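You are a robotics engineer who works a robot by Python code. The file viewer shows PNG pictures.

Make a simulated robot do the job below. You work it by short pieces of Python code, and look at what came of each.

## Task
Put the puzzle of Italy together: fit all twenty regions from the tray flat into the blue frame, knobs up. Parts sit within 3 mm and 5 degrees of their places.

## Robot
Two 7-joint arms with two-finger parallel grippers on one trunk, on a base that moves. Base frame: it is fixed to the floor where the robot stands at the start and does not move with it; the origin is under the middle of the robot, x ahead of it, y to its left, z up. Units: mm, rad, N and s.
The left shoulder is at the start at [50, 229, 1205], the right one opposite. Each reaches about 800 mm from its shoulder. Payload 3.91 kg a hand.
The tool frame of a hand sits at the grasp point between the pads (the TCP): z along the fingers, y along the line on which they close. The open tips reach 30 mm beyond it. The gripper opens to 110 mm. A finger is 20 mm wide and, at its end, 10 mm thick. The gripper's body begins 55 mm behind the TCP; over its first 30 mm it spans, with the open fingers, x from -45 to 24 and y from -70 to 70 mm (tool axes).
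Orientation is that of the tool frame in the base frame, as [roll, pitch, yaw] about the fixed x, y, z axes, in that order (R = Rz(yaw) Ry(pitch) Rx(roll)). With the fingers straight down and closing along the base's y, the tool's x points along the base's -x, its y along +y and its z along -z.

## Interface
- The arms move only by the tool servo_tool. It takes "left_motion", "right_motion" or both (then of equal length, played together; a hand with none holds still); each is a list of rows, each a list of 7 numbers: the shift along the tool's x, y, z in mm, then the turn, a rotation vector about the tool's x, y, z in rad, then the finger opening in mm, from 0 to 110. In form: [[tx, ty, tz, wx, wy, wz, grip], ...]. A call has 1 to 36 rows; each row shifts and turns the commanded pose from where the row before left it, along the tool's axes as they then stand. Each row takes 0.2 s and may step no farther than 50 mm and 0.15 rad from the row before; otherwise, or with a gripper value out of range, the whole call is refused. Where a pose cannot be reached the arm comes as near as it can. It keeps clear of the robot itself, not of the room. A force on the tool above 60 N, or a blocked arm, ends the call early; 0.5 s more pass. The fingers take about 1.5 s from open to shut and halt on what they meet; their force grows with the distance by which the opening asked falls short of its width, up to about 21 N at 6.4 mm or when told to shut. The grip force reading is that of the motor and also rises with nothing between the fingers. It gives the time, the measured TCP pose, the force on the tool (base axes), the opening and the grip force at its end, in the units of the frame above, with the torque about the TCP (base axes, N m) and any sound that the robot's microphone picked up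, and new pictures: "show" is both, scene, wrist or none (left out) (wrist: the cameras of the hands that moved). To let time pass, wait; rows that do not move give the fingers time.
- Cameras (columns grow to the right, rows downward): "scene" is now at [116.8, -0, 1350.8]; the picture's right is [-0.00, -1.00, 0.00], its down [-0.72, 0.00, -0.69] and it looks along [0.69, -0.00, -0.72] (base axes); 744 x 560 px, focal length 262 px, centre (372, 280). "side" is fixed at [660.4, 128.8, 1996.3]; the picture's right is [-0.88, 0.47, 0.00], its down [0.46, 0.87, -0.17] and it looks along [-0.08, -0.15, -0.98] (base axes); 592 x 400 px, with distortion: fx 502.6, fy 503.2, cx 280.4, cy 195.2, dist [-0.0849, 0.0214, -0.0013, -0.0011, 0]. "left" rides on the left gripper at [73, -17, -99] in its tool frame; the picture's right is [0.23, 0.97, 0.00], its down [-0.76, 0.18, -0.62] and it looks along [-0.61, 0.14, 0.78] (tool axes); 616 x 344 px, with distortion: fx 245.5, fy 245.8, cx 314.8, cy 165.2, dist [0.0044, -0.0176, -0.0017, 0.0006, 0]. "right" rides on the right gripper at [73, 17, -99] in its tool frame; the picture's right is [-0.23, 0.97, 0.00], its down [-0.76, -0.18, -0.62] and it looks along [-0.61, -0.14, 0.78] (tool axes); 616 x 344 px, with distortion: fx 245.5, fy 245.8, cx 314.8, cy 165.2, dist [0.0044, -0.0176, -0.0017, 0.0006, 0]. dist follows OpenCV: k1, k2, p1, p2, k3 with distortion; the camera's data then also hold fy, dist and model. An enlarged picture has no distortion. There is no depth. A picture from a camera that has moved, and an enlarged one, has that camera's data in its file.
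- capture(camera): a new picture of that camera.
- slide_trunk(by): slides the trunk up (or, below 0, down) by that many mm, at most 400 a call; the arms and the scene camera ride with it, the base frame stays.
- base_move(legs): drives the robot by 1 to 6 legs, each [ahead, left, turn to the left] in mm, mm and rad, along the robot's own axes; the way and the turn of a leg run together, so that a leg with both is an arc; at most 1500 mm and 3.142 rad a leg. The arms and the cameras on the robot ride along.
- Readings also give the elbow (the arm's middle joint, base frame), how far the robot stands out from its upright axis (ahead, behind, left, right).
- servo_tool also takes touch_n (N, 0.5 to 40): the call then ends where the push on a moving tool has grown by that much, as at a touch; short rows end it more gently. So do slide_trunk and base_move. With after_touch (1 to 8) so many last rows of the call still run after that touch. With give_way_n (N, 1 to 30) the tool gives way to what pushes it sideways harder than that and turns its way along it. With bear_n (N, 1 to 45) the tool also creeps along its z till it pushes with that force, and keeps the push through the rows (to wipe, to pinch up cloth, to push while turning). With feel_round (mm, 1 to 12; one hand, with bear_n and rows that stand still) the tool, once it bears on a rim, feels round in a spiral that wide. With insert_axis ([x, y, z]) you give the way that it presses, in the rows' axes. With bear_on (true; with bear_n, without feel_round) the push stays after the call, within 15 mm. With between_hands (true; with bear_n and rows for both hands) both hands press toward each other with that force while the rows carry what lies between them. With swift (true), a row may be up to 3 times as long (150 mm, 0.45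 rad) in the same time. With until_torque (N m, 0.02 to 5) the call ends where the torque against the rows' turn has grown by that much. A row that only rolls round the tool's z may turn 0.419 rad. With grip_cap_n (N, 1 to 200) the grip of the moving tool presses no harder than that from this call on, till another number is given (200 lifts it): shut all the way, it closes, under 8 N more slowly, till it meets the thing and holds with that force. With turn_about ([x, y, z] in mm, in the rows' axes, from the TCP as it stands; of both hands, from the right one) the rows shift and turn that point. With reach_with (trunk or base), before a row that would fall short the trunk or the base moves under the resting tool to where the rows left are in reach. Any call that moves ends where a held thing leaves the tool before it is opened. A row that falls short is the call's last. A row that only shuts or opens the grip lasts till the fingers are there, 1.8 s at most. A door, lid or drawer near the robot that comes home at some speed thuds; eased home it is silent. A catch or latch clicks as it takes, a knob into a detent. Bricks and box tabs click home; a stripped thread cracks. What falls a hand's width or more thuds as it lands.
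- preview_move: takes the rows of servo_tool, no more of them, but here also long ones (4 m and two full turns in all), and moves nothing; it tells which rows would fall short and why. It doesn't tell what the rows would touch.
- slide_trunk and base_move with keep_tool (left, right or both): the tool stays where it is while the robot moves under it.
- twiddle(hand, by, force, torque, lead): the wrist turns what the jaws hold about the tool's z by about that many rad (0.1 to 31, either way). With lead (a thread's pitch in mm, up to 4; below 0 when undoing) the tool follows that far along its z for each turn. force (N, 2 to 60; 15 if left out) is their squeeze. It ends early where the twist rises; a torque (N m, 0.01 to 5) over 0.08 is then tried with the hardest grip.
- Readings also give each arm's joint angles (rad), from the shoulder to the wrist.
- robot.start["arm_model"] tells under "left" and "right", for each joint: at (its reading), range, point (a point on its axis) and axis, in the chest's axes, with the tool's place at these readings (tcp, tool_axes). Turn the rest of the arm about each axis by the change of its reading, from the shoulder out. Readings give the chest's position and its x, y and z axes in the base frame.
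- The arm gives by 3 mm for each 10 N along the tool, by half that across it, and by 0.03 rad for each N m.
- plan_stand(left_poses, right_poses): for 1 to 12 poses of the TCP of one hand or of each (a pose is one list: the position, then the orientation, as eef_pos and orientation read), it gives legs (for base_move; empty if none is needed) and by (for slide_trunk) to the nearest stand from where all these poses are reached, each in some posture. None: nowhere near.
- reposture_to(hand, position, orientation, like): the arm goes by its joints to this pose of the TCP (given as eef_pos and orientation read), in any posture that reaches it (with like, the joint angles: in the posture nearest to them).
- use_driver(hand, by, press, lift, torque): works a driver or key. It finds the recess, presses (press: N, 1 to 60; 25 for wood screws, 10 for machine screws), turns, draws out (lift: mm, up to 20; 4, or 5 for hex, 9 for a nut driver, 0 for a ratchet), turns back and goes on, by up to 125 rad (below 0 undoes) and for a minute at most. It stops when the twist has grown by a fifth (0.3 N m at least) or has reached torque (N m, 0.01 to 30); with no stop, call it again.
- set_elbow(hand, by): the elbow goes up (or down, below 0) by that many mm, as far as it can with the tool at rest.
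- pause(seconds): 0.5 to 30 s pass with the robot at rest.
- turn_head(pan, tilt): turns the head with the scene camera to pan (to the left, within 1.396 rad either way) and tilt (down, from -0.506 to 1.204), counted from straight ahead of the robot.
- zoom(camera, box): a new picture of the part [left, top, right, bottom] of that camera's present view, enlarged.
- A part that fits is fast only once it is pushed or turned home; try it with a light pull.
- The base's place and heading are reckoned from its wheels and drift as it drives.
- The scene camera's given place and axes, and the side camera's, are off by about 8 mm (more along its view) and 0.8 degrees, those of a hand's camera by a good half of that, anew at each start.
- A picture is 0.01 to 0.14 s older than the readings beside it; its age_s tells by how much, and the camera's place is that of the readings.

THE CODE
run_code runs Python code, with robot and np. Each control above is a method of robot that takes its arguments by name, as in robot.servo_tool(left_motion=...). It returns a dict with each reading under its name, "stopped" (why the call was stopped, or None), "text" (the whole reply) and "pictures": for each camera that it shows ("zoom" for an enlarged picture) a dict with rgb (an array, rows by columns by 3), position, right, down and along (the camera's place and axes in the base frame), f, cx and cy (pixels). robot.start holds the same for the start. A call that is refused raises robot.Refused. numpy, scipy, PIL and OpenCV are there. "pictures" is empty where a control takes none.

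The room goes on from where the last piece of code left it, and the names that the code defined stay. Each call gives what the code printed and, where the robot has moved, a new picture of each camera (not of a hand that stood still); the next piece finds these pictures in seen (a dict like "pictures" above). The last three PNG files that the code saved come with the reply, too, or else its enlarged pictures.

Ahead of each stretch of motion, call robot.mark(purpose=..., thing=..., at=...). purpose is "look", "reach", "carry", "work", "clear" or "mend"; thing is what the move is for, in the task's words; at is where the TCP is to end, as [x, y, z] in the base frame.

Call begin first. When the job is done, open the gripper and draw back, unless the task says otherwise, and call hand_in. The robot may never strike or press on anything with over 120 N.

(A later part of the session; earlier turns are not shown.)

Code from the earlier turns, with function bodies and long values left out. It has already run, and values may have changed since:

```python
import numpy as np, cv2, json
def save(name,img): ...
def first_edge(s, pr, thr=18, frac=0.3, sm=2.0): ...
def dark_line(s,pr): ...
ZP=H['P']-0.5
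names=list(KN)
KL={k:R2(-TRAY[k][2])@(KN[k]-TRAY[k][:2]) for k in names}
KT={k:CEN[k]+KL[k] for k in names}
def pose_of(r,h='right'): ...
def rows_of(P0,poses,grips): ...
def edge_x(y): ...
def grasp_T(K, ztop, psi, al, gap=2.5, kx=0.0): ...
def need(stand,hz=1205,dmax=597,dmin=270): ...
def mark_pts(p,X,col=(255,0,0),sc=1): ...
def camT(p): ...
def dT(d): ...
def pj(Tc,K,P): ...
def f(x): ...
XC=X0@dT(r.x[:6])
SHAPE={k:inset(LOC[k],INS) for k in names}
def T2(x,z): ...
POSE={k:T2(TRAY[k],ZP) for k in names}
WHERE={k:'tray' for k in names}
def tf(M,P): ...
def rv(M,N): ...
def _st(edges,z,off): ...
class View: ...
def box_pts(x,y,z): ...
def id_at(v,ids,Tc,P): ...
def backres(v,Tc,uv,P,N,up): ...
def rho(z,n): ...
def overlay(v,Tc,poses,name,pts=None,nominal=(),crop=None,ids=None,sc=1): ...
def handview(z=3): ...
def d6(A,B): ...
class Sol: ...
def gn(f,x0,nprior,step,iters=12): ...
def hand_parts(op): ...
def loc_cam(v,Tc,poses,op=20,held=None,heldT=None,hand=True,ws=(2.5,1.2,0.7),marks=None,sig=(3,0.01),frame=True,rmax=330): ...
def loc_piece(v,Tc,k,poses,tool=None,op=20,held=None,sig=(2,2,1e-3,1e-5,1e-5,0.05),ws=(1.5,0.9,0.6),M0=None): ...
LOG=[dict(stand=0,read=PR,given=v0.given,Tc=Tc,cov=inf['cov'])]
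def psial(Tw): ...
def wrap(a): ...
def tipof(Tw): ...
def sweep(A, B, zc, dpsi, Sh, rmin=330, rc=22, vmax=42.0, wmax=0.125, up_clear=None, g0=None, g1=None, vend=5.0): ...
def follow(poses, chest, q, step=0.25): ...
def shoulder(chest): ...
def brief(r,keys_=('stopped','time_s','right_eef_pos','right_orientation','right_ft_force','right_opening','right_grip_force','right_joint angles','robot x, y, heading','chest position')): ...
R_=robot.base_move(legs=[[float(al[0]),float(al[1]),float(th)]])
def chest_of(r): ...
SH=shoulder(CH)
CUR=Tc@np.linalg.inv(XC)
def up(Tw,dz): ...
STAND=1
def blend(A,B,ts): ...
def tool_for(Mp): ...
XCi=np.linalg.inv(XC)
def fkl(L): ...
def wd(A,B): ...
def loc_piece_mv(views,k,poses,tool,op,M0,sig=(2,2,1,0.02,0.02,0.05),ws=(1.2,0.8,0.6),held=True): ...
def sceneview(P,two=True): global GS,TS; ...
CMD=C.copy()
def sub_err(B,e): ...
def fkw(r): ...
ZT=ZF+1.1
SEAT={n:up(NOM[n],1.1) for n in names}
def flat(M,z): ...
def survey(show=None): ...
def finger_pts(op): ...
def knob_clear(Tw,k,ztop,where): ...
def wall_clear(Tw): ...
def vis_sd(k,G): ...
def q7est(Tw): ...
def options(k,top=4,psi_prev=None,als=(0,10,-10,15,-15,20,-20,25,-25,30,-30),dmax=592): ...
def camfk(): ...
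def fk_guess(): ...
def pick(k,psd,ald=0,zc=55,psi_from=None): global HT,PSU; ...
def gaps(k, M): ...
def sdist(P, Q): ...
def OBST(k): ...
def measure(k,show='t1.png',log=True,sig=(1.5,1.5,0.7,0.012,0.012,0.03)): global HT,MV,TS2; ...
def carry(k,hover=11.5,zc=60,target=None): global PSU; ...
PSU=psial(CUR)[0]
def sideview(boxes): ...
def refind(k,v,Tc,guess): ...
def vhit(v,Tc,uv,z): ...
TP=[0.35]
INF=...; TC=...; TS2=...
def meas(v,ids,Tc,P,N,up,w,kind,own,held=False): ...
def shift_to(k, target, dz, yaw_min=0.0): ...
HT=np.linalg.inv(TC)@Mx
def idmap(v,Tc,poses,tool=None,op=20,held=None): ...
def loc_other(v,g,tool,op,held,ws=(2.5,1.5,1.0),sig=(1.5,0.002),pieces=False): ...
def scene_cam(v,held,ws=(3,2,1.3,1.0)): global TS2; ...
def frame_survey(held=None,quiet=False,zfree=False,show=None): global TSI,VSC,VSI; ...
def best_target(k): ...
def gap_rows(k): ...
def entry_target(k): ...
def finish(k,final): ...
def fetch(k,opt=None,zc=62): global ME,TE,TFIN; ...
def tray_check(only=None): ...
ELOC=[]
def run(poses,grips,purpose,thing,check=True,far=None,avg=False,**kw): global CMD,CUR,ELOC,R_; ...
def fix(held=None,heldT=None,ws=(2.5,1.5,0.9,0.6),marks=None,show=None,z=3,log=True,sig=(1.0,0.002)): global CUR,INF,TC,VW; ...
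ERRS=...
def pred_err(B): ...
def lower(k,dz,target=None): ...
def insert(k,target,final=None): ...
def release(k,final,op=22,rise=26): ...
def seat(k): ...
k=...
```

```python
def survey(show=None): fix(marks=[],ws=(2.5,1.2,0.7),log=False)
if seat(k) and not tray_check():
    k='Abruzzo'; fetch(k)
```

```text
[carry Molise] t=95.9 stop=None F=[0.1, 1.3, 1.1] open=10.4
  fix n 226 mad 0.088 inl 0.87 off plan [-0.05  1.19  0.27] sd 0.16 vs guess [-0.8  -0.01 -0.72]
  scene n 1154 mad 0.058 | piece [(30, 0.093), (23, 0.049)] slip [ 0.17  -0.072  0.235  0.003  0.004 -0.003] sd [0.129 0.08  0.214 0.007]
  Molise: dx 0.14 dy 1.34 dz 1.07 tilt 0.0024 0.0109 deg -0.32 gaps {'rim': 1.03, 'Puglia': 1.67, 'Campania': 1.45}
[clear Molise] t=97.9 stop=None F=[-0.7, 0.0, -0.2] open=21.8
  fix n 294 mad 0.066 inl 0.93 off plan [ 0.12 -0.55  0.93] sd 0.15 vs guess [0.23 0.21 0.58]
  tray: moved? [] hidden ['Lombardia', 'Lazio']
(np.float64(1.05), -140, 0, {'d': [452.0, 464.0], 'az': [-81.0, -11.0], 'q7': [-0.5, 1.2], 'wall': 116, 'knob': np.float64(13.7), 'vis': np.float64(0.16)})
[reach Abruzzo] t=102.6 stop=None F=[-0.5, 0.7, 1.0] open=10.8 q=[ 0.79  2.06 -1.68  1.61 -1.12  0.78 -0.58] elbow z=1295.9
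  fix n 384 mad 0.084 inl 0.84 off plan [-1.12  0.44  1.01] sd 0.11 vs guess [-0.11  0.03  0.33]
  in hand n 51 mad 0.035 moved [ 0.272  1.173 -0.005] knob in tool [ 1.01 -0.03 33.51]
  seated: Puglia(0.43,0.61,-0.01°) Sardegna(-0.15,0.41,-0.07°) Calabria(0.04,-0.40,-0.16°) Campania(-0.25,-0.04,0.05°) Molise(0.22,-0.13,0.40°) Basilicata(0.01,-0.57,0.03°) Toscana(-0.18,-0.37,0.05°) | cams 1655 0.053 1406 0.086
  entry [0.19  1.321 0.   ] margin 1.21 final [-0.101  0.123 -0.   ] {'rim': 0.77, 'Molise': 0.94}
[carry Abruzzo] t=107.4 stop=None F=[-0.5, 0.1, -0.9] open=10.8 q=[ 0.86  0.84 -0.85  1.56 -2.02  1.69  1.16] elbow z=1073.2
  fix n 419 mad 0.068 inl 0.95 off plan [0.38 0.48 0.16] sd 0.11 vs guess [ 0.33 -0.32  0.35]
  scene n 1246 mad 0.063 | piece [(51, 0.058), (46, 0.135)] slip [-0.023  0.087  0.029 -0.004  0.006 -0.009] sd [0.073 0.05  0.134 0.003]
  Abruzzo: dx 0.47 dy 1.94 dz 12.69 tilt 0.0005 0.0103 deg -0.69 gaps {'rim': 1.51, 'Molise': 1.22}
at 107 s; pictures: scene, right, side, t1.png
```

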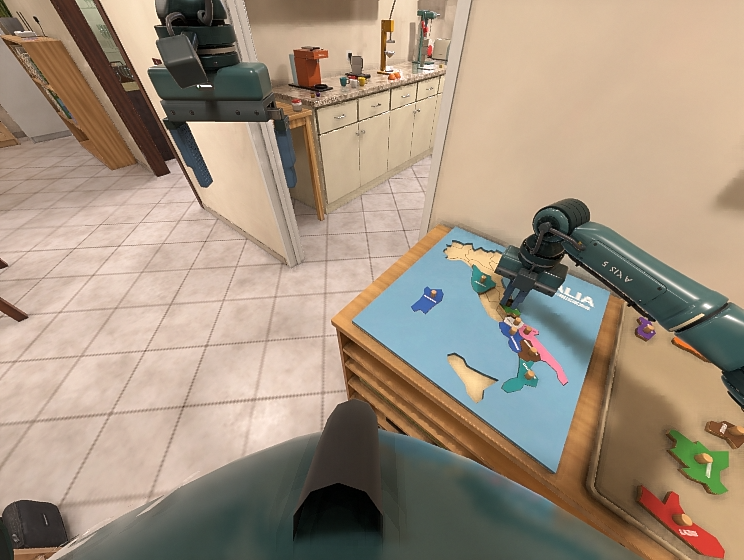

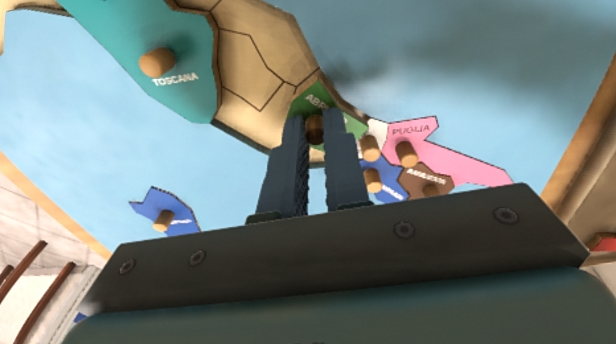

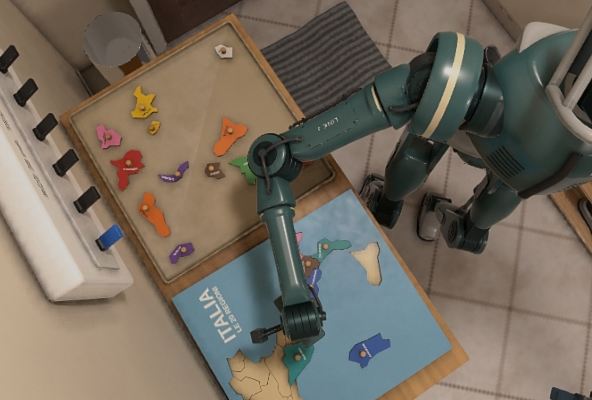

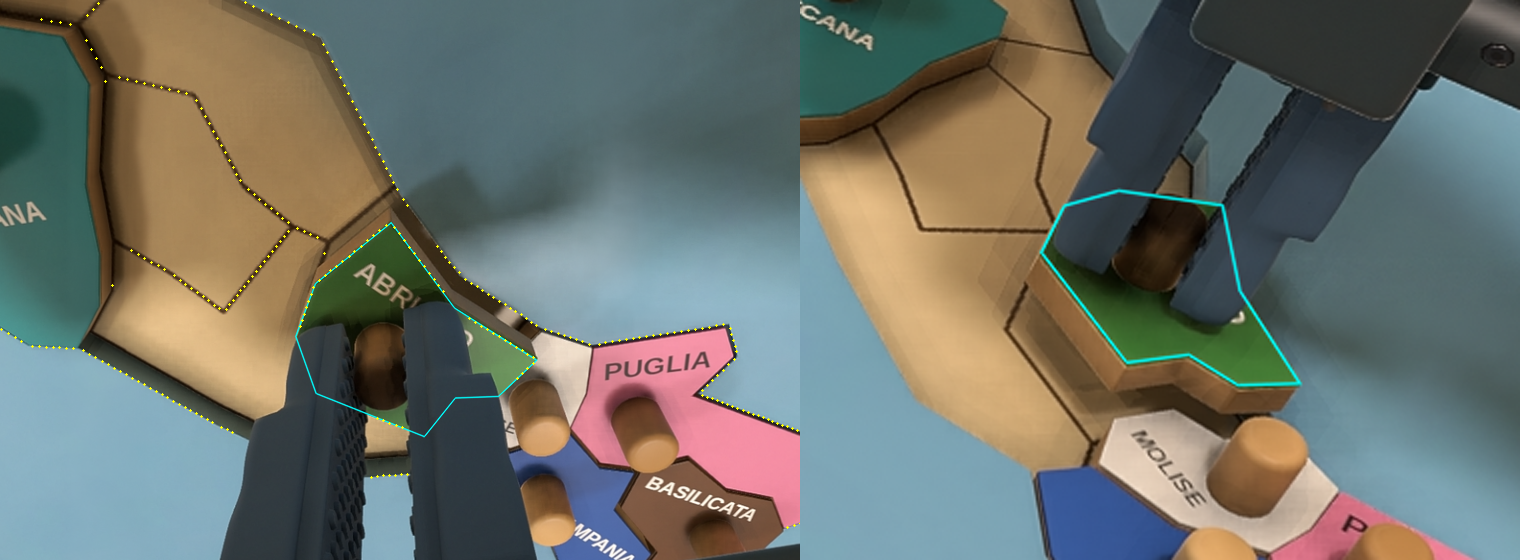

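```python
if seat(k) and not tray_check():
    k='Marche'; fetch(k)
```

```text
[carry Abruzzo] t=109.1 stop=None F=[-0.4, 0.3, 0.8] open=10.8
  fix n 401 mad 0.080 inl 0.94 off plan [-0.31 -0.17 -0.29] sd 0.11 vs guess [ 0.01 -0.21 -0.32]
  scene n 1257 mad 0.064 | piece [(50, 0.042), (37, 0.139)] slip [-0.228  0.083 -0.174 -0.007 -0.002  0.011] sd [0.077 0.056 0.105 0.003]
  Abruzzo: dx -0.62 dy 0.02 dz 0.11 tilt -0.0072 0.0092 deg 0.35 gaps {'rim': 0.97, 'Molise': 0.55}
[clear Abruzzo] t=111.0 stop=None F=[0.6, -0.4, 0.5] open=21.7
  fix n 489 mad 0.091 inl 0.94 off plan [0.13 0.14 0.26] sd 0.12 vs guess [0.31 0.13 0.9 ]
  tray: moved? [] hidden ['Lombardia', 'Lazio']
(np.float64(2.47), -220, -10, {'d': [519.0, 474.0], 'az': [-41.0, -9.0], 'q7': [1.4, 1.4], 'wall': 23, 'knob': np.float64(19.6), 'vis': np.float64(0.18)})
[reach Marche] t=114.8 stop=None F=[-0.1, -0.7, 0.3] open=10.9 q=[ 0.66  1.22 -0.71  1.24 -2.    1.44  1.41] elbow z=1121.0
  fix n 29 mad 0.035 inl 1.00 off plan [-0.07 -0.32 -0.15] sd 0.63 vs guess [-0.17 -1.06 -0.33]
  in hand n 57 mad 0.045 moved [ 0.696 -0.516  0.003] knob in tool [-1.08  0.23 33.79]
  seated: Puglia(0.43,0.62,-0.01°) Sardegna(-0.14,0.40,-0.07°) Abruzzo(0.21,0.31,0.27°) Calabria(0.05,-0.38,-0.15°) Campania(-0.26,-0.03,0.05°) Molise(0.23,-0.13,0.41°) Basilicata(0.02,-0.56,-0.05°) Toscana(-0.18,-0.37,0.05°) | cams 1605 0.057 1361 0.089
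  entry [-0.16   0.205 -0.003] margin 0.73 final [-0.096  0.125 -0.   ] {'rim': 0.76, 'Abruzzo': 0.81, 'Toscana': 0.79}
[carry Marche] t=118.1 stop=None F=[-0.1, 0.0, 0.6] open=10.8 q=[ 0.9   0.8  -0.89  1.52 -2.21  1.65  1.33] elbow z=1073.4
  fix n 492 mad 0.060 inl 0.95 off plan [-0.23  0.09  0.51] sd 0.14 vs guess [-0.8   0.5   0.21]
  scene n 1121 mad 0.065 | piece [(57, 0.037), (36, 0.181)] slip [-0.238  0.166 -0.833  0.007 -0.006 -0.008] sd [0.057 0.063 0.142 0.002]
  Marche: dx -0.55 dy 0.43 dz 13.80 tilt 0.0097 -0.0090 deg -0.61 gaps {'rim': 1.05, 'Abruzzo': 0.5, 'Toscana': 0.53}
at 118 s; pictures: scene, right, side, t1.png
```

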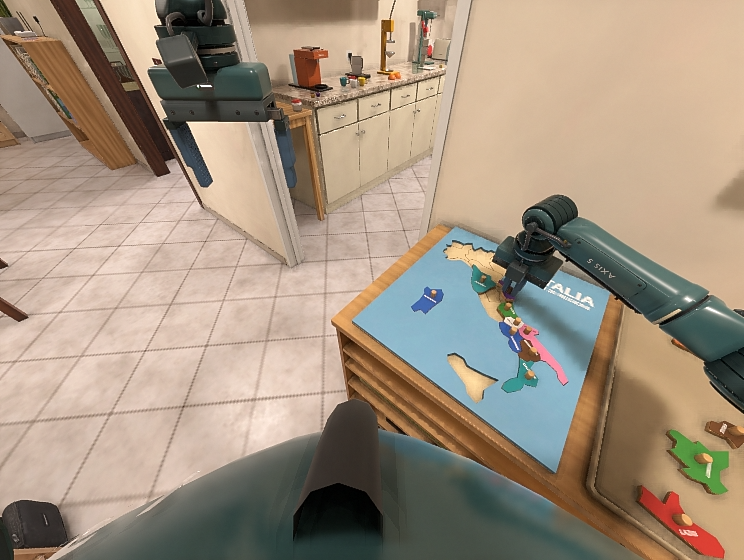

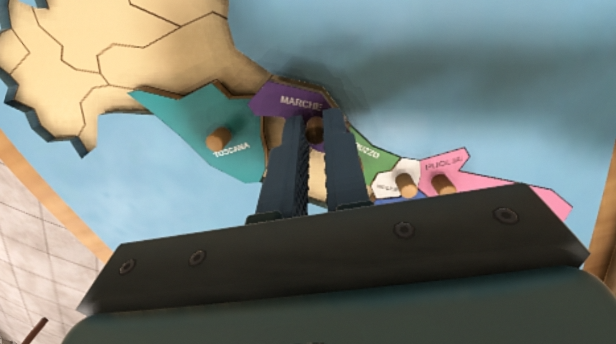

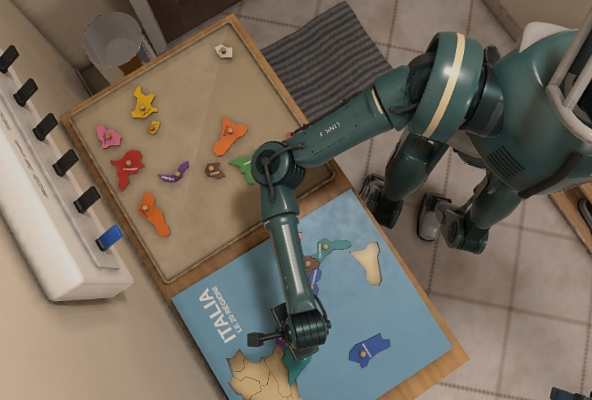

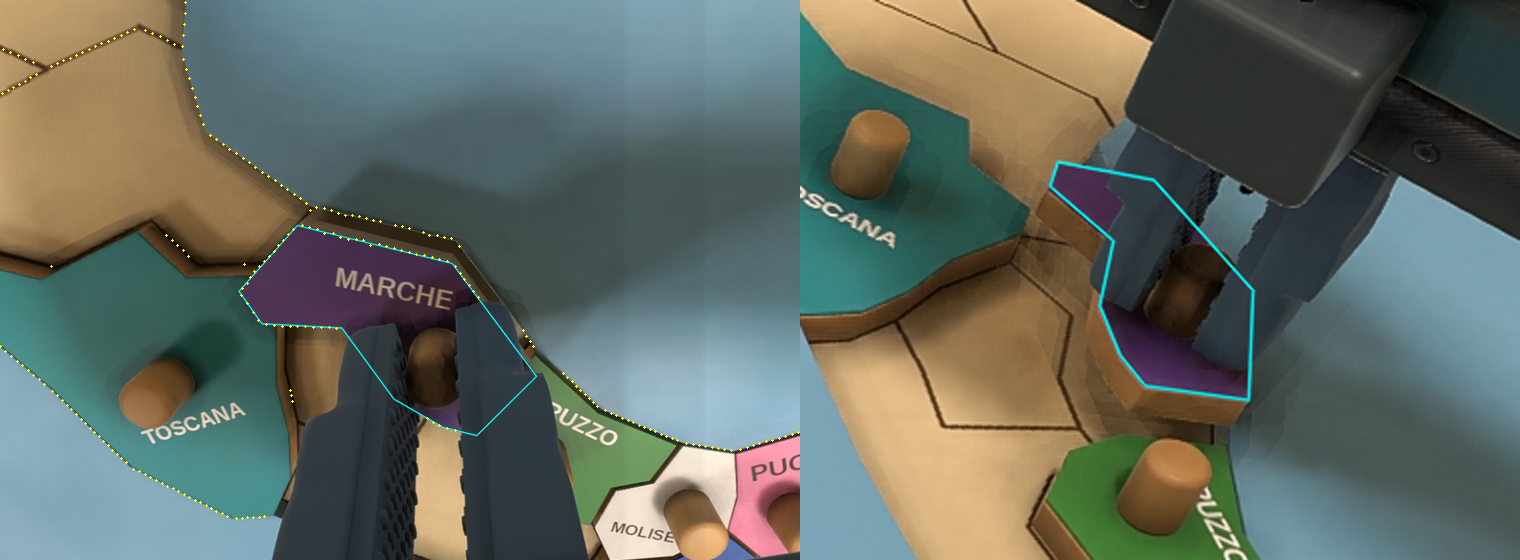

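```python
if seat(k) and not tray_check():
    k='Lazio'; print(*options(k,5),sep='\n')
```

```text
[carry Marche] t=120.0 stop=None F=[-0.4, -0.1, -1.0] open=10.8
  fix n 441 mad 0.065 inl 0.89 off plan [0.11 0.11 0.5 ] sd 0.16 vs guess [-0.47  0.04 -0.08]
  scene n 1187 mad 0.067 | piece [(57, 0.038), (28, 0.146)] slip [ 0.048  0.155  0.346 -0.009 -0.003  0.003] sd [0.063 0.073 0.152 0.003]
  Marche: dx 0.06 dy 0.40 dz 1.38 tilt 0.0011 -0.0134 deg 0.09 gaps {'rim': 0.74, 'Abruzzo': 1.12, 'Toscana': 0.53}
[clear Marche] t=121.8 stop=None F=[-0.3, -0.9, 0.4] open=21.9
  fix n 562 mad 0.061 inl 0.96 off plan [ 0.5  -0.55 -0.17] sd 0.13 vs guess [-0.56 -0.22 -0.32]
  tray: moved? [] hidden ['Lombardia', 'Lazio']
(np.float64(3.25), -10, -20, {'d': [311.0, 488.0], 'az': [-64.0, -16.0], 'q7': [-2.2, -1.2], 'wall': 130, 'knob': np.float64(14.4), 'vis': np.float64(0.11)})
(np.float64(3.26), -20, -20, {'d': [312.0, 476.0], 'az': [-66.0, -16.0], 'q7': [-2.1, -1.0], 'wall': 139, 'knob': np.float64(16.6), 'vis': np.float64(0.12)})
(np.float64(3.27), 0, -20, {'d': [308.0, 500.0], 'az': [-61.0, -15.0], 'q7': [-2.3, -1.4], 'wall': 119, 'knob': np.float64(11.8), 'vis': np.float64(0.1)})
(np.float64(3.34), -20, -15, {'d': [293.0, 473.0], 'az': [-66.0, -14.0], 'q7': [-2.1, -0.9], 'wall': 145, 'knob': np.float64(17.2), 'vis': np.float64(0.11)})
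(np.float64(3.37), -10, -15, {'d': [292.0, 482.0], 'az': [-64.0, -14.0], 'q7': [-2.2, -1.1], 'wall': 140, 'knob': np.float64(15.1), 'vis': np.float64(0.11)})
at 122 s; pictures: scene, right, side, t1.png
```

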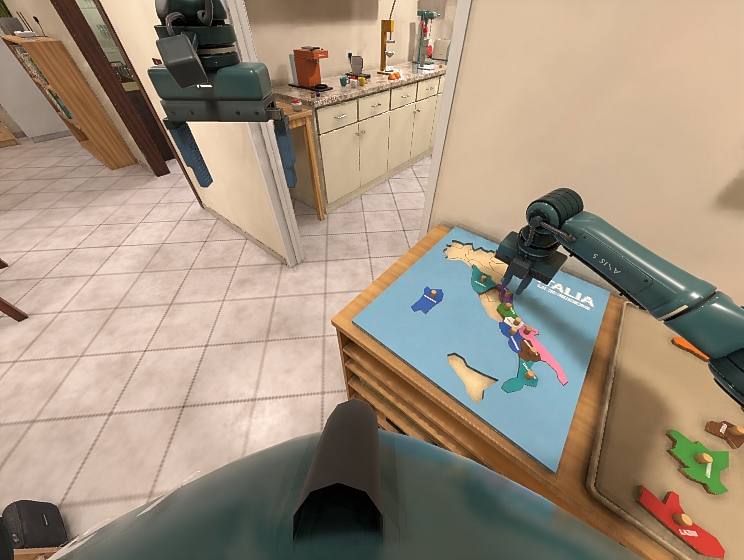

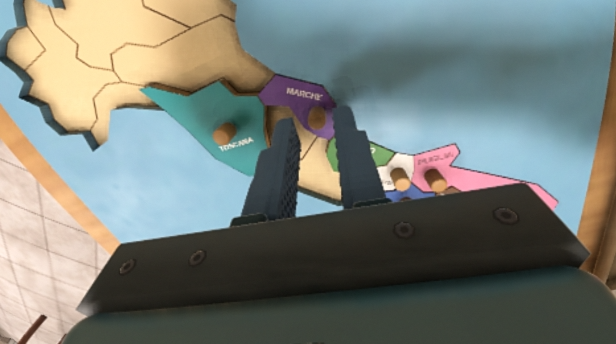

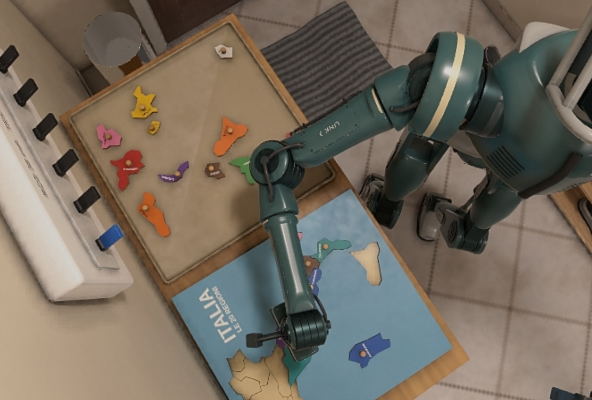

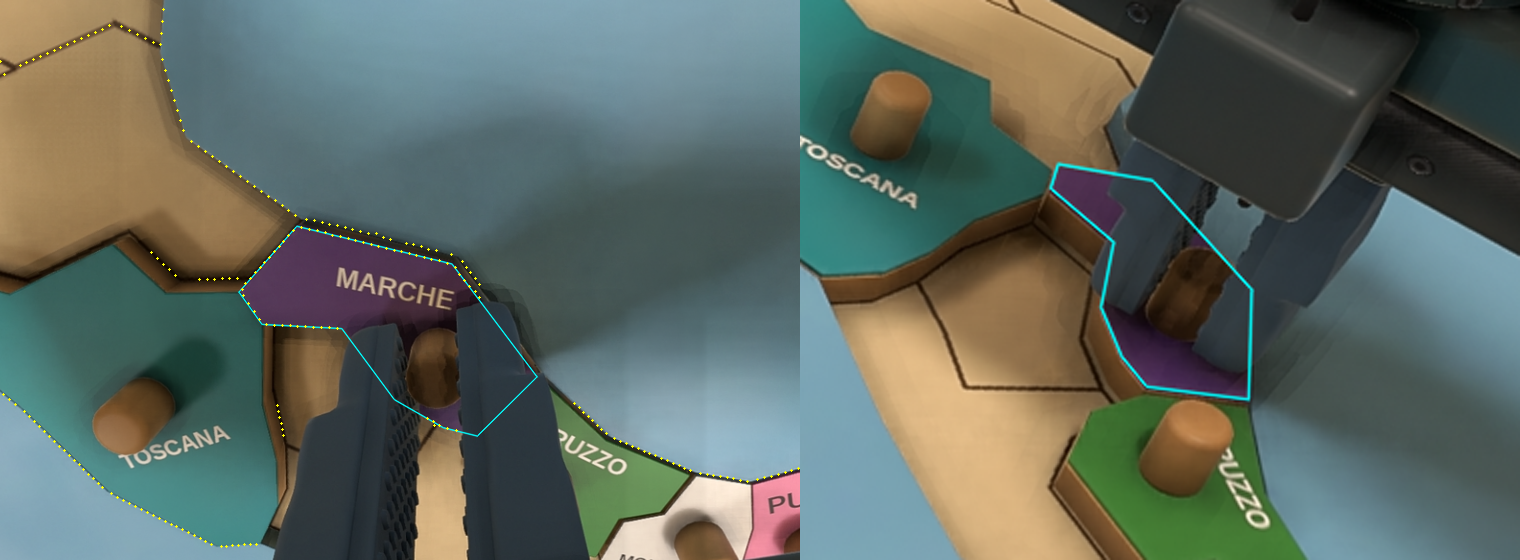

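```python
def fetch(k,opt=None,zc=62):
    global TE,TFIN,ME
    o=options(k,1,psi_prev=PSU)[0] if opt is None else opt; print(o)
    pick(k,o[1],o[2],zc=zc); frame_survey(k,quiet=False)
    TE,ME=entry_target(k); TFIN=best_target(k); print('  entry',d6(SEAT[k],TE)[[0,1,5]].round(3),'margin',ME,'final',d6(SEAT[k],TFIN)[[0,1,5]].round(3),gaps(k,TFIN))
    carry(k,hover=12.5 if ME>=0.9 else 14,zc=zc+4,target=TE); measure(k)
print(np.degrees(PSU))
k='Sicilia'; fetch(k)
```

```text
-182.16724423769676
(np.float64(1.03), -180, 0, {'d': [388.0, 300.0], 'az': [-76.0, 6.0], 'q7': [0.4, 1.2], 'wall': 220, 'knob': 50, 'vis': np.float64(0.11)})
[reach Sicilia] t=126.7 stop=None F=[0.4, 0.5, -0.2] open=10.5 q=[ 0.61  2.1  -1.54  1.9  -1.29  0.66  0.45] elbow z=1318.8
  fix n 251 mad 0.064 inl 0.97 off plan [-0.04  0.58  0.3 ] sd 0.21 vs guess [ 0.02  0.3  -0.6 ]
  in hand n 126 mad 0.053 moved [-0.425  0.386 -0.002] knob in tool [ 0.02  0.03 32.8 ]
  seated: Marche(0.08,0.09,0.17°) Puglia(0.42,0.62,-0.01°) Sardegna(-0.15,0.40,-0.07°) Abruzzo(0.19,0.31,0.32°) Calabria(0.03,-0.38,-0.15°) Campania(-0.25,-0.03,0.06°) Molise(0.22,-0.13,0.41°) Basilicata(0.02,-0.55,-0.05°) Toscana(-0.19,-0.36,0.05°) | cams 1556 0.061 1315 0.09
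  entry [0. 0. 0.] margin 0.62 final [-0.001 -0.001 -0.   ] {'rim': 0.62}
[carry Sicilia] t=131.0 stop=None F=[0.3, 0.6, 0.1] open=10.5 q=[ 0.72  0.92 -1.    2.26 -2.04  1.74  1.12] elbow z=1061.7
  fix n 197 mad 0.124 inl 0.63 off plan [0.15 0.51 0.48] sd 0.25 vs guess [ 0.72  0.27 -0.48]
  scene n 685 mad 0.075 | piece [(126, 0.047), (42, 0.077)] slip [-0.065  0.03  -0.221 -0.009  0.001  0.002] sd [0.065 0.063 0.121 0.002]
  Sicilia: dx 0.06 dy 0.55 dz 14.19 tilt -0.0064 0.0071 deg -0.12 gaps {'rim': 0.07}
at 131 s; pictures: scene, right, side, t1.png
```

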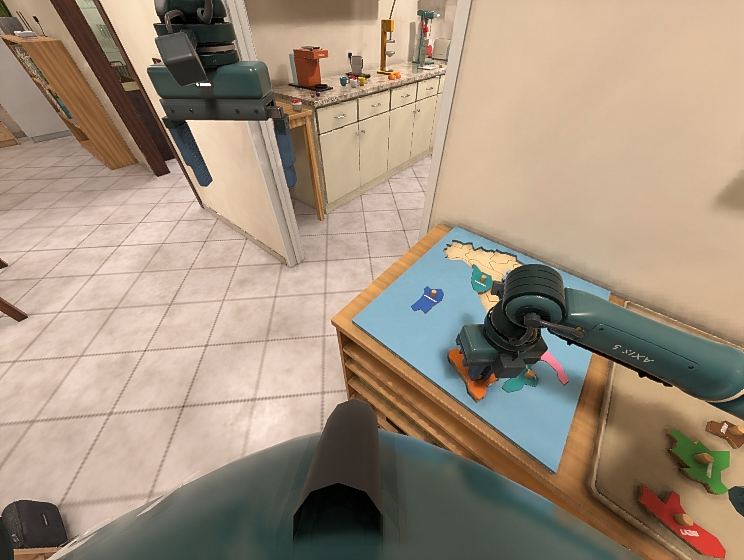

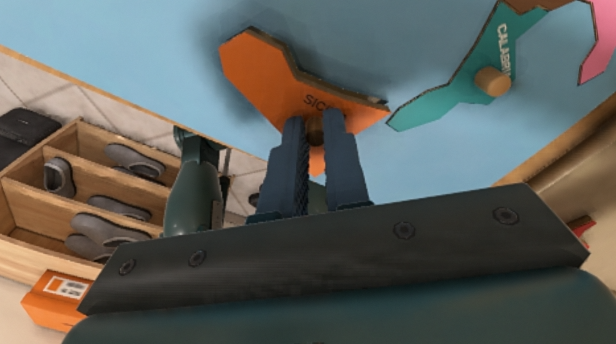

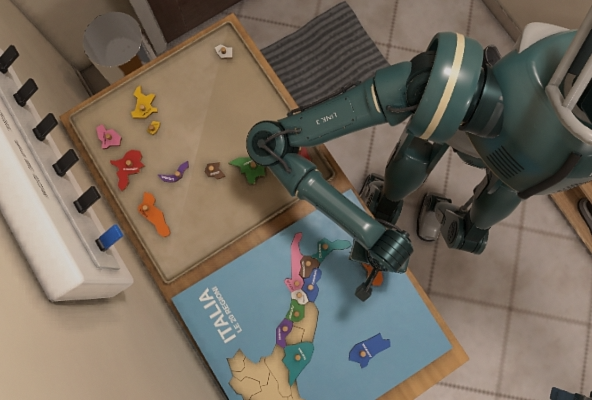

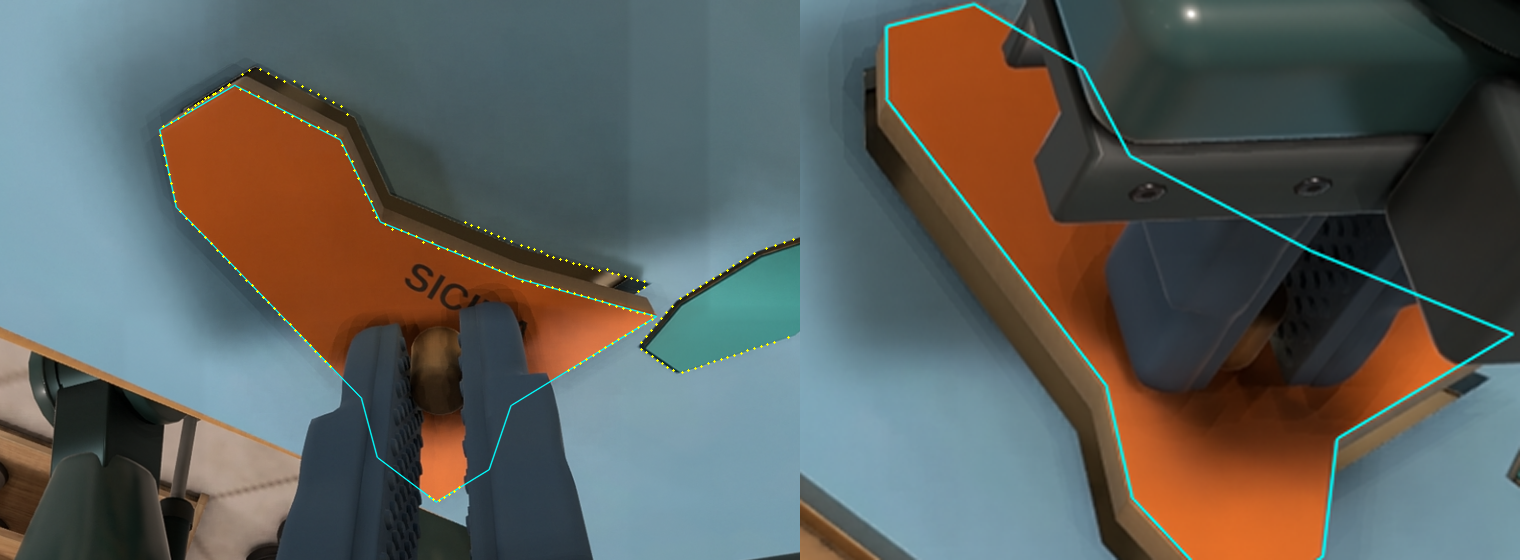

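```python
def meas(v,ids,Tc,P,N,up,w,kind,own,held=False):
    pin=id_at(v,ids,Tc,P-N*min(w,1.0)); pin2=id_at(v,ids,Tc,P-N*w); pout=id_at(v,ids,Tc,P+N*w); p0=id_at(v,ids,Tc,P+N*0.1)
    lim=200 if held else 199
    ok=(pin==own)&(pin2==own)&(pout<lim)&(p0<lim)
    if kind=='line': ok&=(pout==2)
    if kind=='rim': ok&=(id_at(v,ids,Tc,P+N*0.25)<10)
    i=np.where(ok)[0]
    if len(i)==0: return i,np.zeros((0,2))
    near=Tc[2,3]<1150
    Pi,Ni=P[i],N[i]; ds=max(0.04,w/30); ex=0.25 if near else 0; s=np.arange(-w-ex,w+ex+1e-9,ds); Tn=np.cross(up,Ni); a=np.linspace(-0.5,0.5,5)
    if kind=='piece' and near:
        c=Tc[:3,3]-Pi; Pi=Pi+(np.clip((c*Ni).sum(1)/(c@up),0,None)*TP[0])[:,None]*Ni
    pr=v.at(Tc,Pi[:,None,None]+s[None,:,None,None]*Ni[:,None,None]+a[None,None,:,None]*Tn[:,None,None]).mean(2)
    if kind=='line': d=dark_line(s,pr)
    else:
        d=first_edge(s,pr,thr=14,frac=0.7 if kind=='rim' else 0.55,sm=max(1.5,0.13/ds)) if near else first_edge(s,pr,thr=14)
        if kind=='rim': d[~(pr[:,0,2]>pr[:,0,0]-2)]=np.nan
    m=np.isfinite(d); i=i[m]
    return i,v.uv(Tc,P[i]+d[m,None]*N[i])
def measure(k,show='t1.png',log=True,sig=(1.5,1.5,0.7,0.012,0.012,0.03)):
    global HT,TS2,MV
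    fix(held=k,heldT=HT,marks=[n for n in names if WHERE[n]=='frame'],log=log); POSE[k]=TC@HT; op=R_['right_opening']
    vS=sceneview(POSE[k][:3,3]); iS=scene_cam(vS,k)
    MV,iv=loc_piece_mv([(VW,TC),(vS,TS2)],k,POSE,CUR,op,POSE[k],sig=sig); POSE[k]=MV; HT=np.linalg.inv(TC)@MV; d=d6(SEAT[k],MV)
    print('  %s: dx %.2f dy %.2f dz %.2f tilt %.3f %.3f deg %.2f'%(k,*d[:5],np.degrees(d[5])),'gaps',gaps(k,MV),'| fit',iv['fit'],'slip',iv['d'][:3].round(2),'scene',iS['n'],round(iS['mad'],3))
    if show:
        c=VW.uv(TC,MV[:3,3]).astype(int); a=overlay(VW,TC,{k:MV},None,np.vstack([INF['uv'],iv['uv'][0]]),crop=(max(c[0]-400,0),40,max(c[0]-400,0)+800,600))
        c=vS.uv(TS2,MV[:3,3]).astype(int); b=overlay(vS,TS2,{k:MV},None,None,crop=(c[0]-180,c[1]-140,c[0]+180,c[1]+140),sc=2)
        b=cv2.copyMakeBorder(b,0,max(0,a.shape[0]-b.shape[0]),0,0,cv2.BORDER_CONSTANT)[:a.shape[0]]; save(show,cv2.resize(np.hstack([a,b]),None,fx=0.75,fy=0.75,interpolation=cv2.INTER_AREA))
    return d
def survey(show=None): fix(marks=[n for n in names if WHERE[n]=='frame' and n!=k],ws=(2.5,1.2,0.7),log=False)
ERRS.pop(); LOG[-1]['good']=False
measure(k); seat(k); tray_check()
```

```text
fix n 326 mad 0.101 inl 0.86 off plan [-0.08 -0.03 -0.27] sd 0.2 vs guess [ 0.64  0.24 -0.76]
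  Sicilia: dx 0.09 dy 0.54 dz 14.13 tilt -0.007 0.007 deg -0.10 gaps {'rim': 0.07} | fit [(126, 0.04), (42, 0.055)] slip [0.11 0.02 0.21] scene 607 0.053
[carry Sicilia] t=131.8 stop=None F=[0.7, -0.6, 0.3] open=10.5
  fix n 312 mad 0.106 inl 0.95 off plan [-0.09  0.52  0.75] sd 0.19 vs guess [ 0.34  0.34 -0.71]
  Sicilia: dx -0.07 dy 0.56 dz 10.03 tilt -0.009 0.007 deg -0.09 gaps {'rim': 0.11} | fit [(126, 0.041), (41, 0.065)] slip [0.01 0.05 0.11] scene 587 0.05
[carry Sicilia] t=133.3 stop=None F=[-0.3, 0.0, 0.4] open=10.5
  fix n 237 mad 0.083 inl 0.91 off plan [ 0.48 -0.09 -0.03] sd 0.26 vs guess [-0.3   0.08 -0.64]
  Sicilia: dx 0.36 dy -0.10 dz 0.45 tilt -0.007 0.009 deg -0.08 gaps {'rim': 0.21} | fit [(126, 0.028), (40, 0.067)] slip [-0.12 -0.01 -0.1 ] scene 615 0.052
[clear Sicilia] t=135.1 stop=None F=[-0.3, 0.1, 0.3] open=21.7
  fix n 421 mad 0.106 inl 0.95 off plan [-0.97  0.51 -0.39] sd 0.19 vs guess [-0.35 -0.33 -1.24]
  tray: moved? [] hidden ['Lombardia', 'Lazio']
at 135 s; pictures: scene, right, side, t1.png
```

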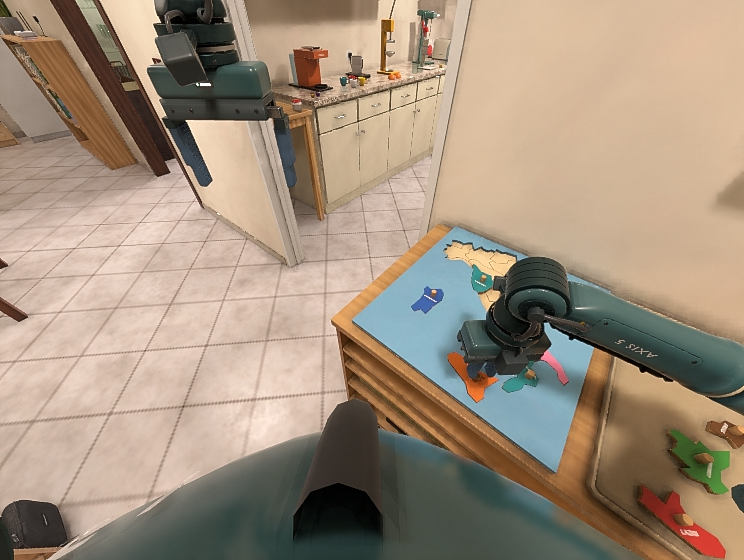

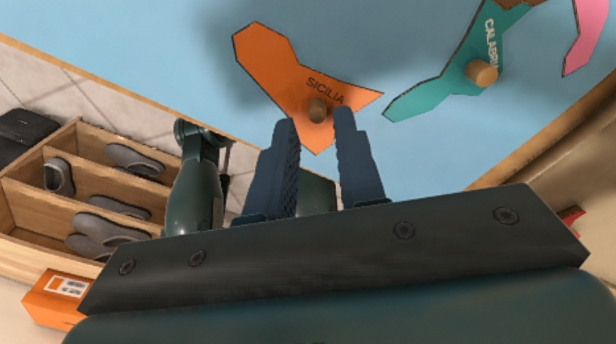

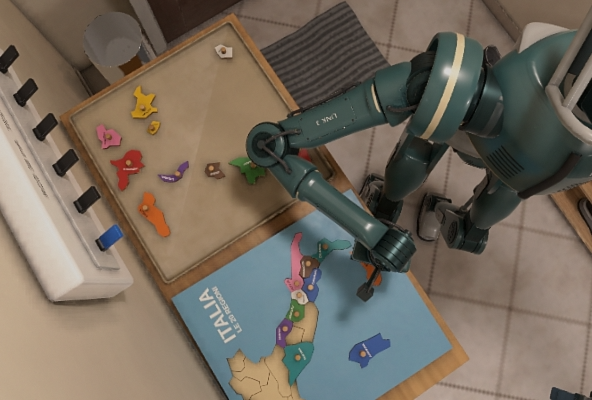

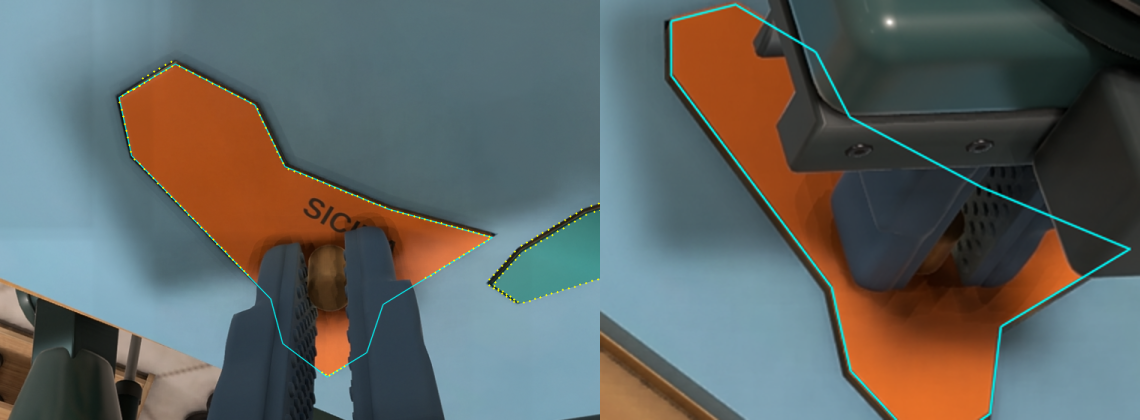

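```python
def precheck(k,o,zc=62):
    psi=np.radians(o[1]); al=np.radians(o[2]); turn=-np.arctan2(POSE[k][1,0],POSE[k][0,0])
    G=grasp_T(tf(POSE[k],KL[k])[:2],ZP,psi,al); Pl=grasp_T(KT[k],ZT,psi+turn,al)
    p0=psial(CUR)[0]; p0+=2*np.pi*np.round((PSU-p0)/(2*np.pi))
    p1,_=sweep(CUR,G,ZP+zc,psi-p0,SH,rc=20); p2,_=sweep(G,Pl,ZP+zc+4,turn,SH)
    sel=p1[1:-1:2]+[p1[-1]]+p2[1:-1:2]+[p2[-1]]; e=wd(CMD,CUR)
    t=robot.preview_move(right_motion=rows_of(CMD,[sub_err(B,e) for B in sel],[26]*len(sel)))['text']
    wc=min(wall_clear(B) for B in p1+p2)
    return 'every row' in t and len(p1)<36 and len(p2)<=36 and wc>=14,(t,len(p1),len(p2),round(wc))
def fetch(k,opt=None,zc=62):
    global TE,TFIN,ME
    for o in (options(k,8,psi_prev=PSU) if opt is None else [opt]):
        ok,why=precheck(k,o,zc); print(o,why)
        if ok: break
    else: raise RuntimeError('no way found')
    pick(k,o[1],o[2],zc=zc); frame_survey(k,quiet=False)
    TE,ME=entry_target(k); TFIN=best_target(k); print('  entry',d6(SEAT[k],TE)[[0,1,5]].round(3),'margin',ME,'final',d6(SEAT[k],TFIN)[[0,1,5]].round(3),gaps(k,TFIN))
    carry(k,hover=12.5 if ME>=0.9 else 14,zc=zc+4,target=TE); measure(k)
k='Lazio'; fetch(k)
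```

```text
(np.float64(2.05), -170, 20, {'d': [304.0, 510.0], 'az': [-59.0, -14.0], 'q7': [0.7, 1.6], 'wall': 91, 'knob': np.float64(8.1), 'vis': np.float64(0.08)}) ('every row is in reach', 16, 18, 91)
[reach Lazio] t=139.2 stop=None F=[0.0, 0.1, 0.6] open=10.7 q=[ 0.45  1.99 -1.3   2.23 -1.4   0.94  0.75] elbow z=1306.8
  fix n 0 mad 9.000 inl 0.00 off plan [-0.12  0.06  0.55] sd 1.0 vs guess [0. 0. 0.]
  in hand n 123 mad 0.164 moved [-0.655  0.694 -0.   ] knob in tool [ 2.94 -0.27 35.45]
  seated: Marche(0.10,0.09,0.18°) Puglia(0.44,0.61,-0.00°) Sardegna(-0.14,0.47,-0.11°) Abruzzo(0.23,0.34,0.31°) Calabria(0.06,-0.40,-0.16°) Campania(-0.25,-0.03,0.04°) Sicilia(0.47,-0.15,-0.18°) Molise(0.24,-0.13,0.36°) Basilicata(0.02,-0.54,0.05°) Toscana(-0.18,-0.36,0.04°) | cams 1271 0.047 1169 0.082
  entry [ 0.252 -0.142  0.002] margin 0.75 final [ 0.146 -0.084  0.   ] {'rim': 0.77, 'Marche': 1.17, 'Abruzzo': 0.8, 'Campania': 1.46, 'Molise': 1.28, 'Toscana': 0.81}
[carry Lazio] t=143.2 stop=None F=[-0.4, -0.1, 0.1] open=10.6 q=[ 0.92  0.78 -0.85  1.31 -1.71  1.66  1.58] elbow z=1074.0
  fix n 1355 mad 0.119 inl 0.89 off plan [0.56 0.38 0.13] sd 0.04 vs guess [-0.11  0.32 -0.07]
  Lazio: dx 1.42 dy -0.36 dz 14.79 tilt -0.001 -0.008 deg 0.06 gaps {'rim': 1.88, 'Marche': -0.08, 'Abruzzo': -0.21, 'Campania': 2.06, 'Molise': 0.73, 'Toscana': 0.19} | fit [(124, 0.109), (98, 0.083)] slip [ 0.62 -0.64  0.66] scene 924 0.05
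at 143 s; pictures: scene, right, side, t1.png
```

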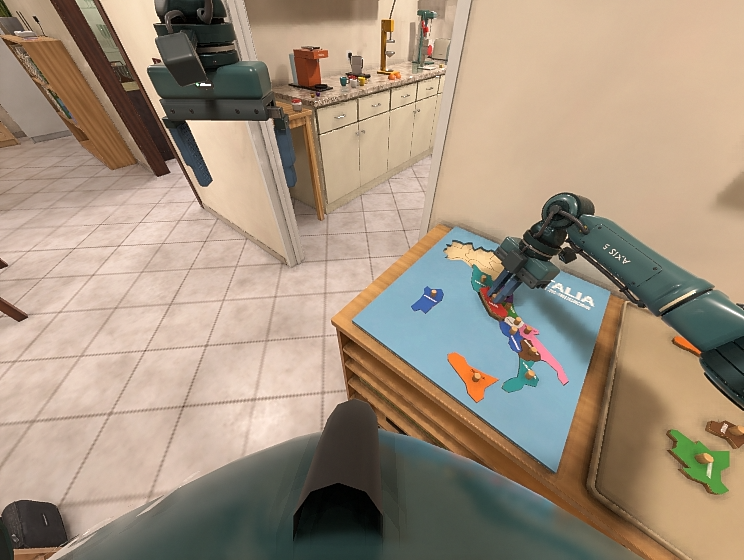

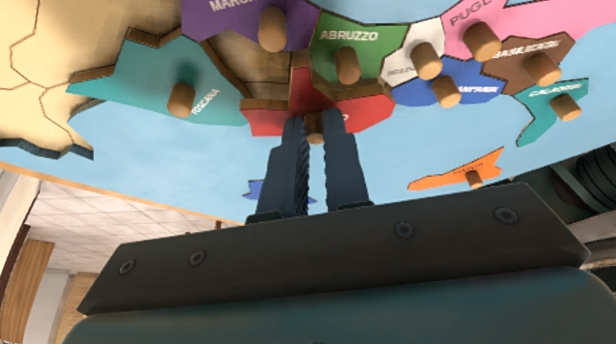

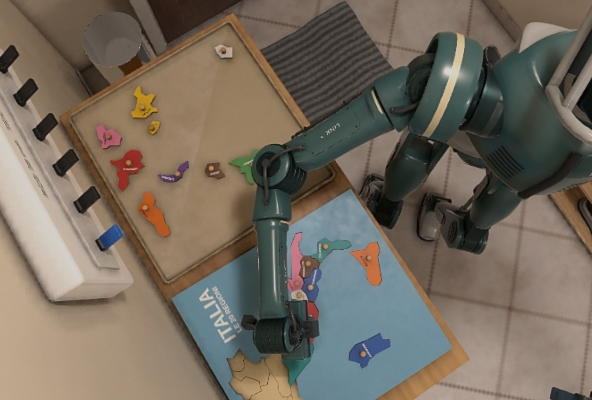

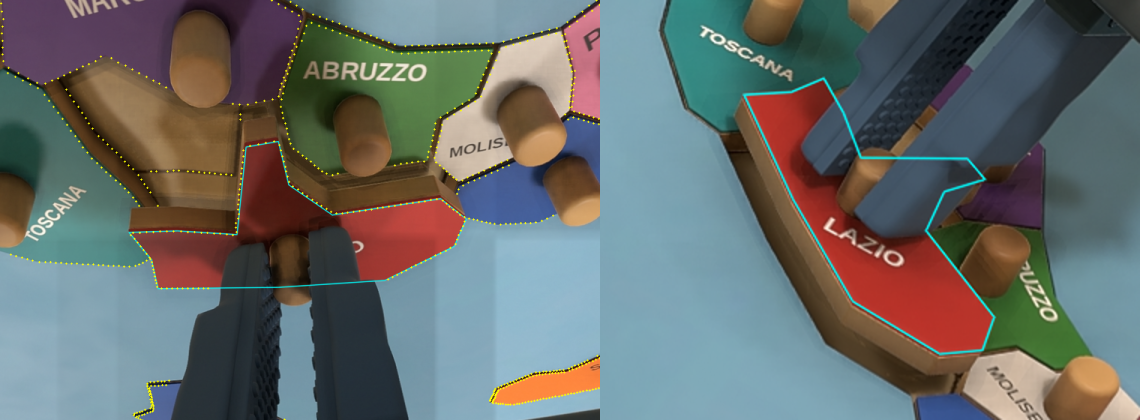

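```python
mk=[n for n in names if WHERE[n]=='frame']; vS=sceneview(POSE[k][:3,3]); iS=scene_cam(vS,k)
for tp_ in (0.0,0.35,0.6,0.9):
    TP[0]=tp_
    Tc_,I_=loc_cam(VW,TC,POSE,10.6,k,HT,ws=(0.9,0.6),sig=(1.0,0.002),marks=mk)
    Mx,iv=loc_piece_mv([(VW,Tc_),(vS,TS2)],k,POSE,CUR,10.6,POSE[k],sig=(1.5,1.5,1,0.012,0.012,0.03))
    print(tp_,I_['n'],round(I_['mad'],3),round(I_['inl'],2),wd(CUR,Tc_@XCi)[:3].round(2),iv['fit'],d6(SEAT[k],Mx).round(3),iv['d'][6:].round(1),{str(g):float(np.median(np.abs(I_['e'][I_['G']==g])).round(2)) for g in set(I_['G'])})
TP[0]=0.35
Mx,iv=loc_piece_mv([(vS,TS2)],k,POSE,CUR,10.6,POSE[k],sig=(1.5,1.5,0.01,0.005,0.005,0.03)); print('scene only',iv['fit'],d6(SEAT[k],Mx).round(3))
overlay(VW,TC,{k:MV},'t1.png',None,crop=(650,180,1150,480),sc=2.4)
```

```text
0.0 1347 0.08 0.96 [-0.04 -0.    0.05] [(124, 0.058), (99, 0.072)] [ 1.454 -0.37  14.734  0.001 -0.004  0.001] [-1.  -0.1] {'Toscana': 0.08, 'Abruzzo': 0.07, 'Basilicata': 0.11, 'Sicilia': 0.05, 'Sardegna': 0.13, 'rim': 0.09, 'Puglia': 0.07, 'Calabria': 0.09, 'Campania': 0.05, 'line': 0.09, 'Marche': 0.06, 'Molise': 0.15}
0.35 1353 0.118 0.88 [-0.  0. -0.] [(124, 0.095), (98, 0.083)] [ 1.443 -0.356 14.808 -0.001 -0.009  0.   ] [-0.1 -0.1] {'Toscana': 0.11, 'Abruzzo': 0.13, 'Basilicata': 0.13, 'Sicilia': 0.21, 'Sardegna': 0.2, 'rim': 0.1, 'Puglia': 0.08, 'Calabria': 0.14, 'Campania': 0.12, 'line': 0.11, 'Marche': 0.09, 'Molise': 0.05}
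0.6 1355 0.124 0.78 [0.02 0.04 0.  ] [(124, 0.127), (98, 0.094)] [ 1.354 -0.382 14.89  -0.005 -0.016  0.001] [0.4 0.3] {'Toscana': 0.13, 'Abruzzo': 0.2, 'Basilicata': 0.27, 'Sicilia': 0.33, 'Sardegna': 0.18, 'rim': 0.1, 'Puglia': 0.12, 'Calabria': 0.14, 'Campania': 0.17, 'line': 0.1, 'Marche': 0.1, 'Molise': 0.05}
0.9 1350 0.117 0.78 [0.02 0.05 0.01] [(124, 0.141), (98, 0.09)] [ 1.256 -0.395 15.006 -0.008 -0.022  0.   ] [1.1 0.6] {'Toscana': 0.13, 'Abruzzo': 0.18, 'Basilicata': 0.42, 'Sicilia': 0.17, 'Sardegna': 0.12, 'rim': 0.08, 'Puglia': 0.1, 'Calabria': 0.14, 'Campania': 0.2, 'line': 0.09, 'Marche': 0.09, 'Molise': 0.12}
scene only [(99, 0.069)] [ 1.342 -0.465 14.792 -0.001 -0.01   0.003]
at 143 s; pictures: t1.png
```

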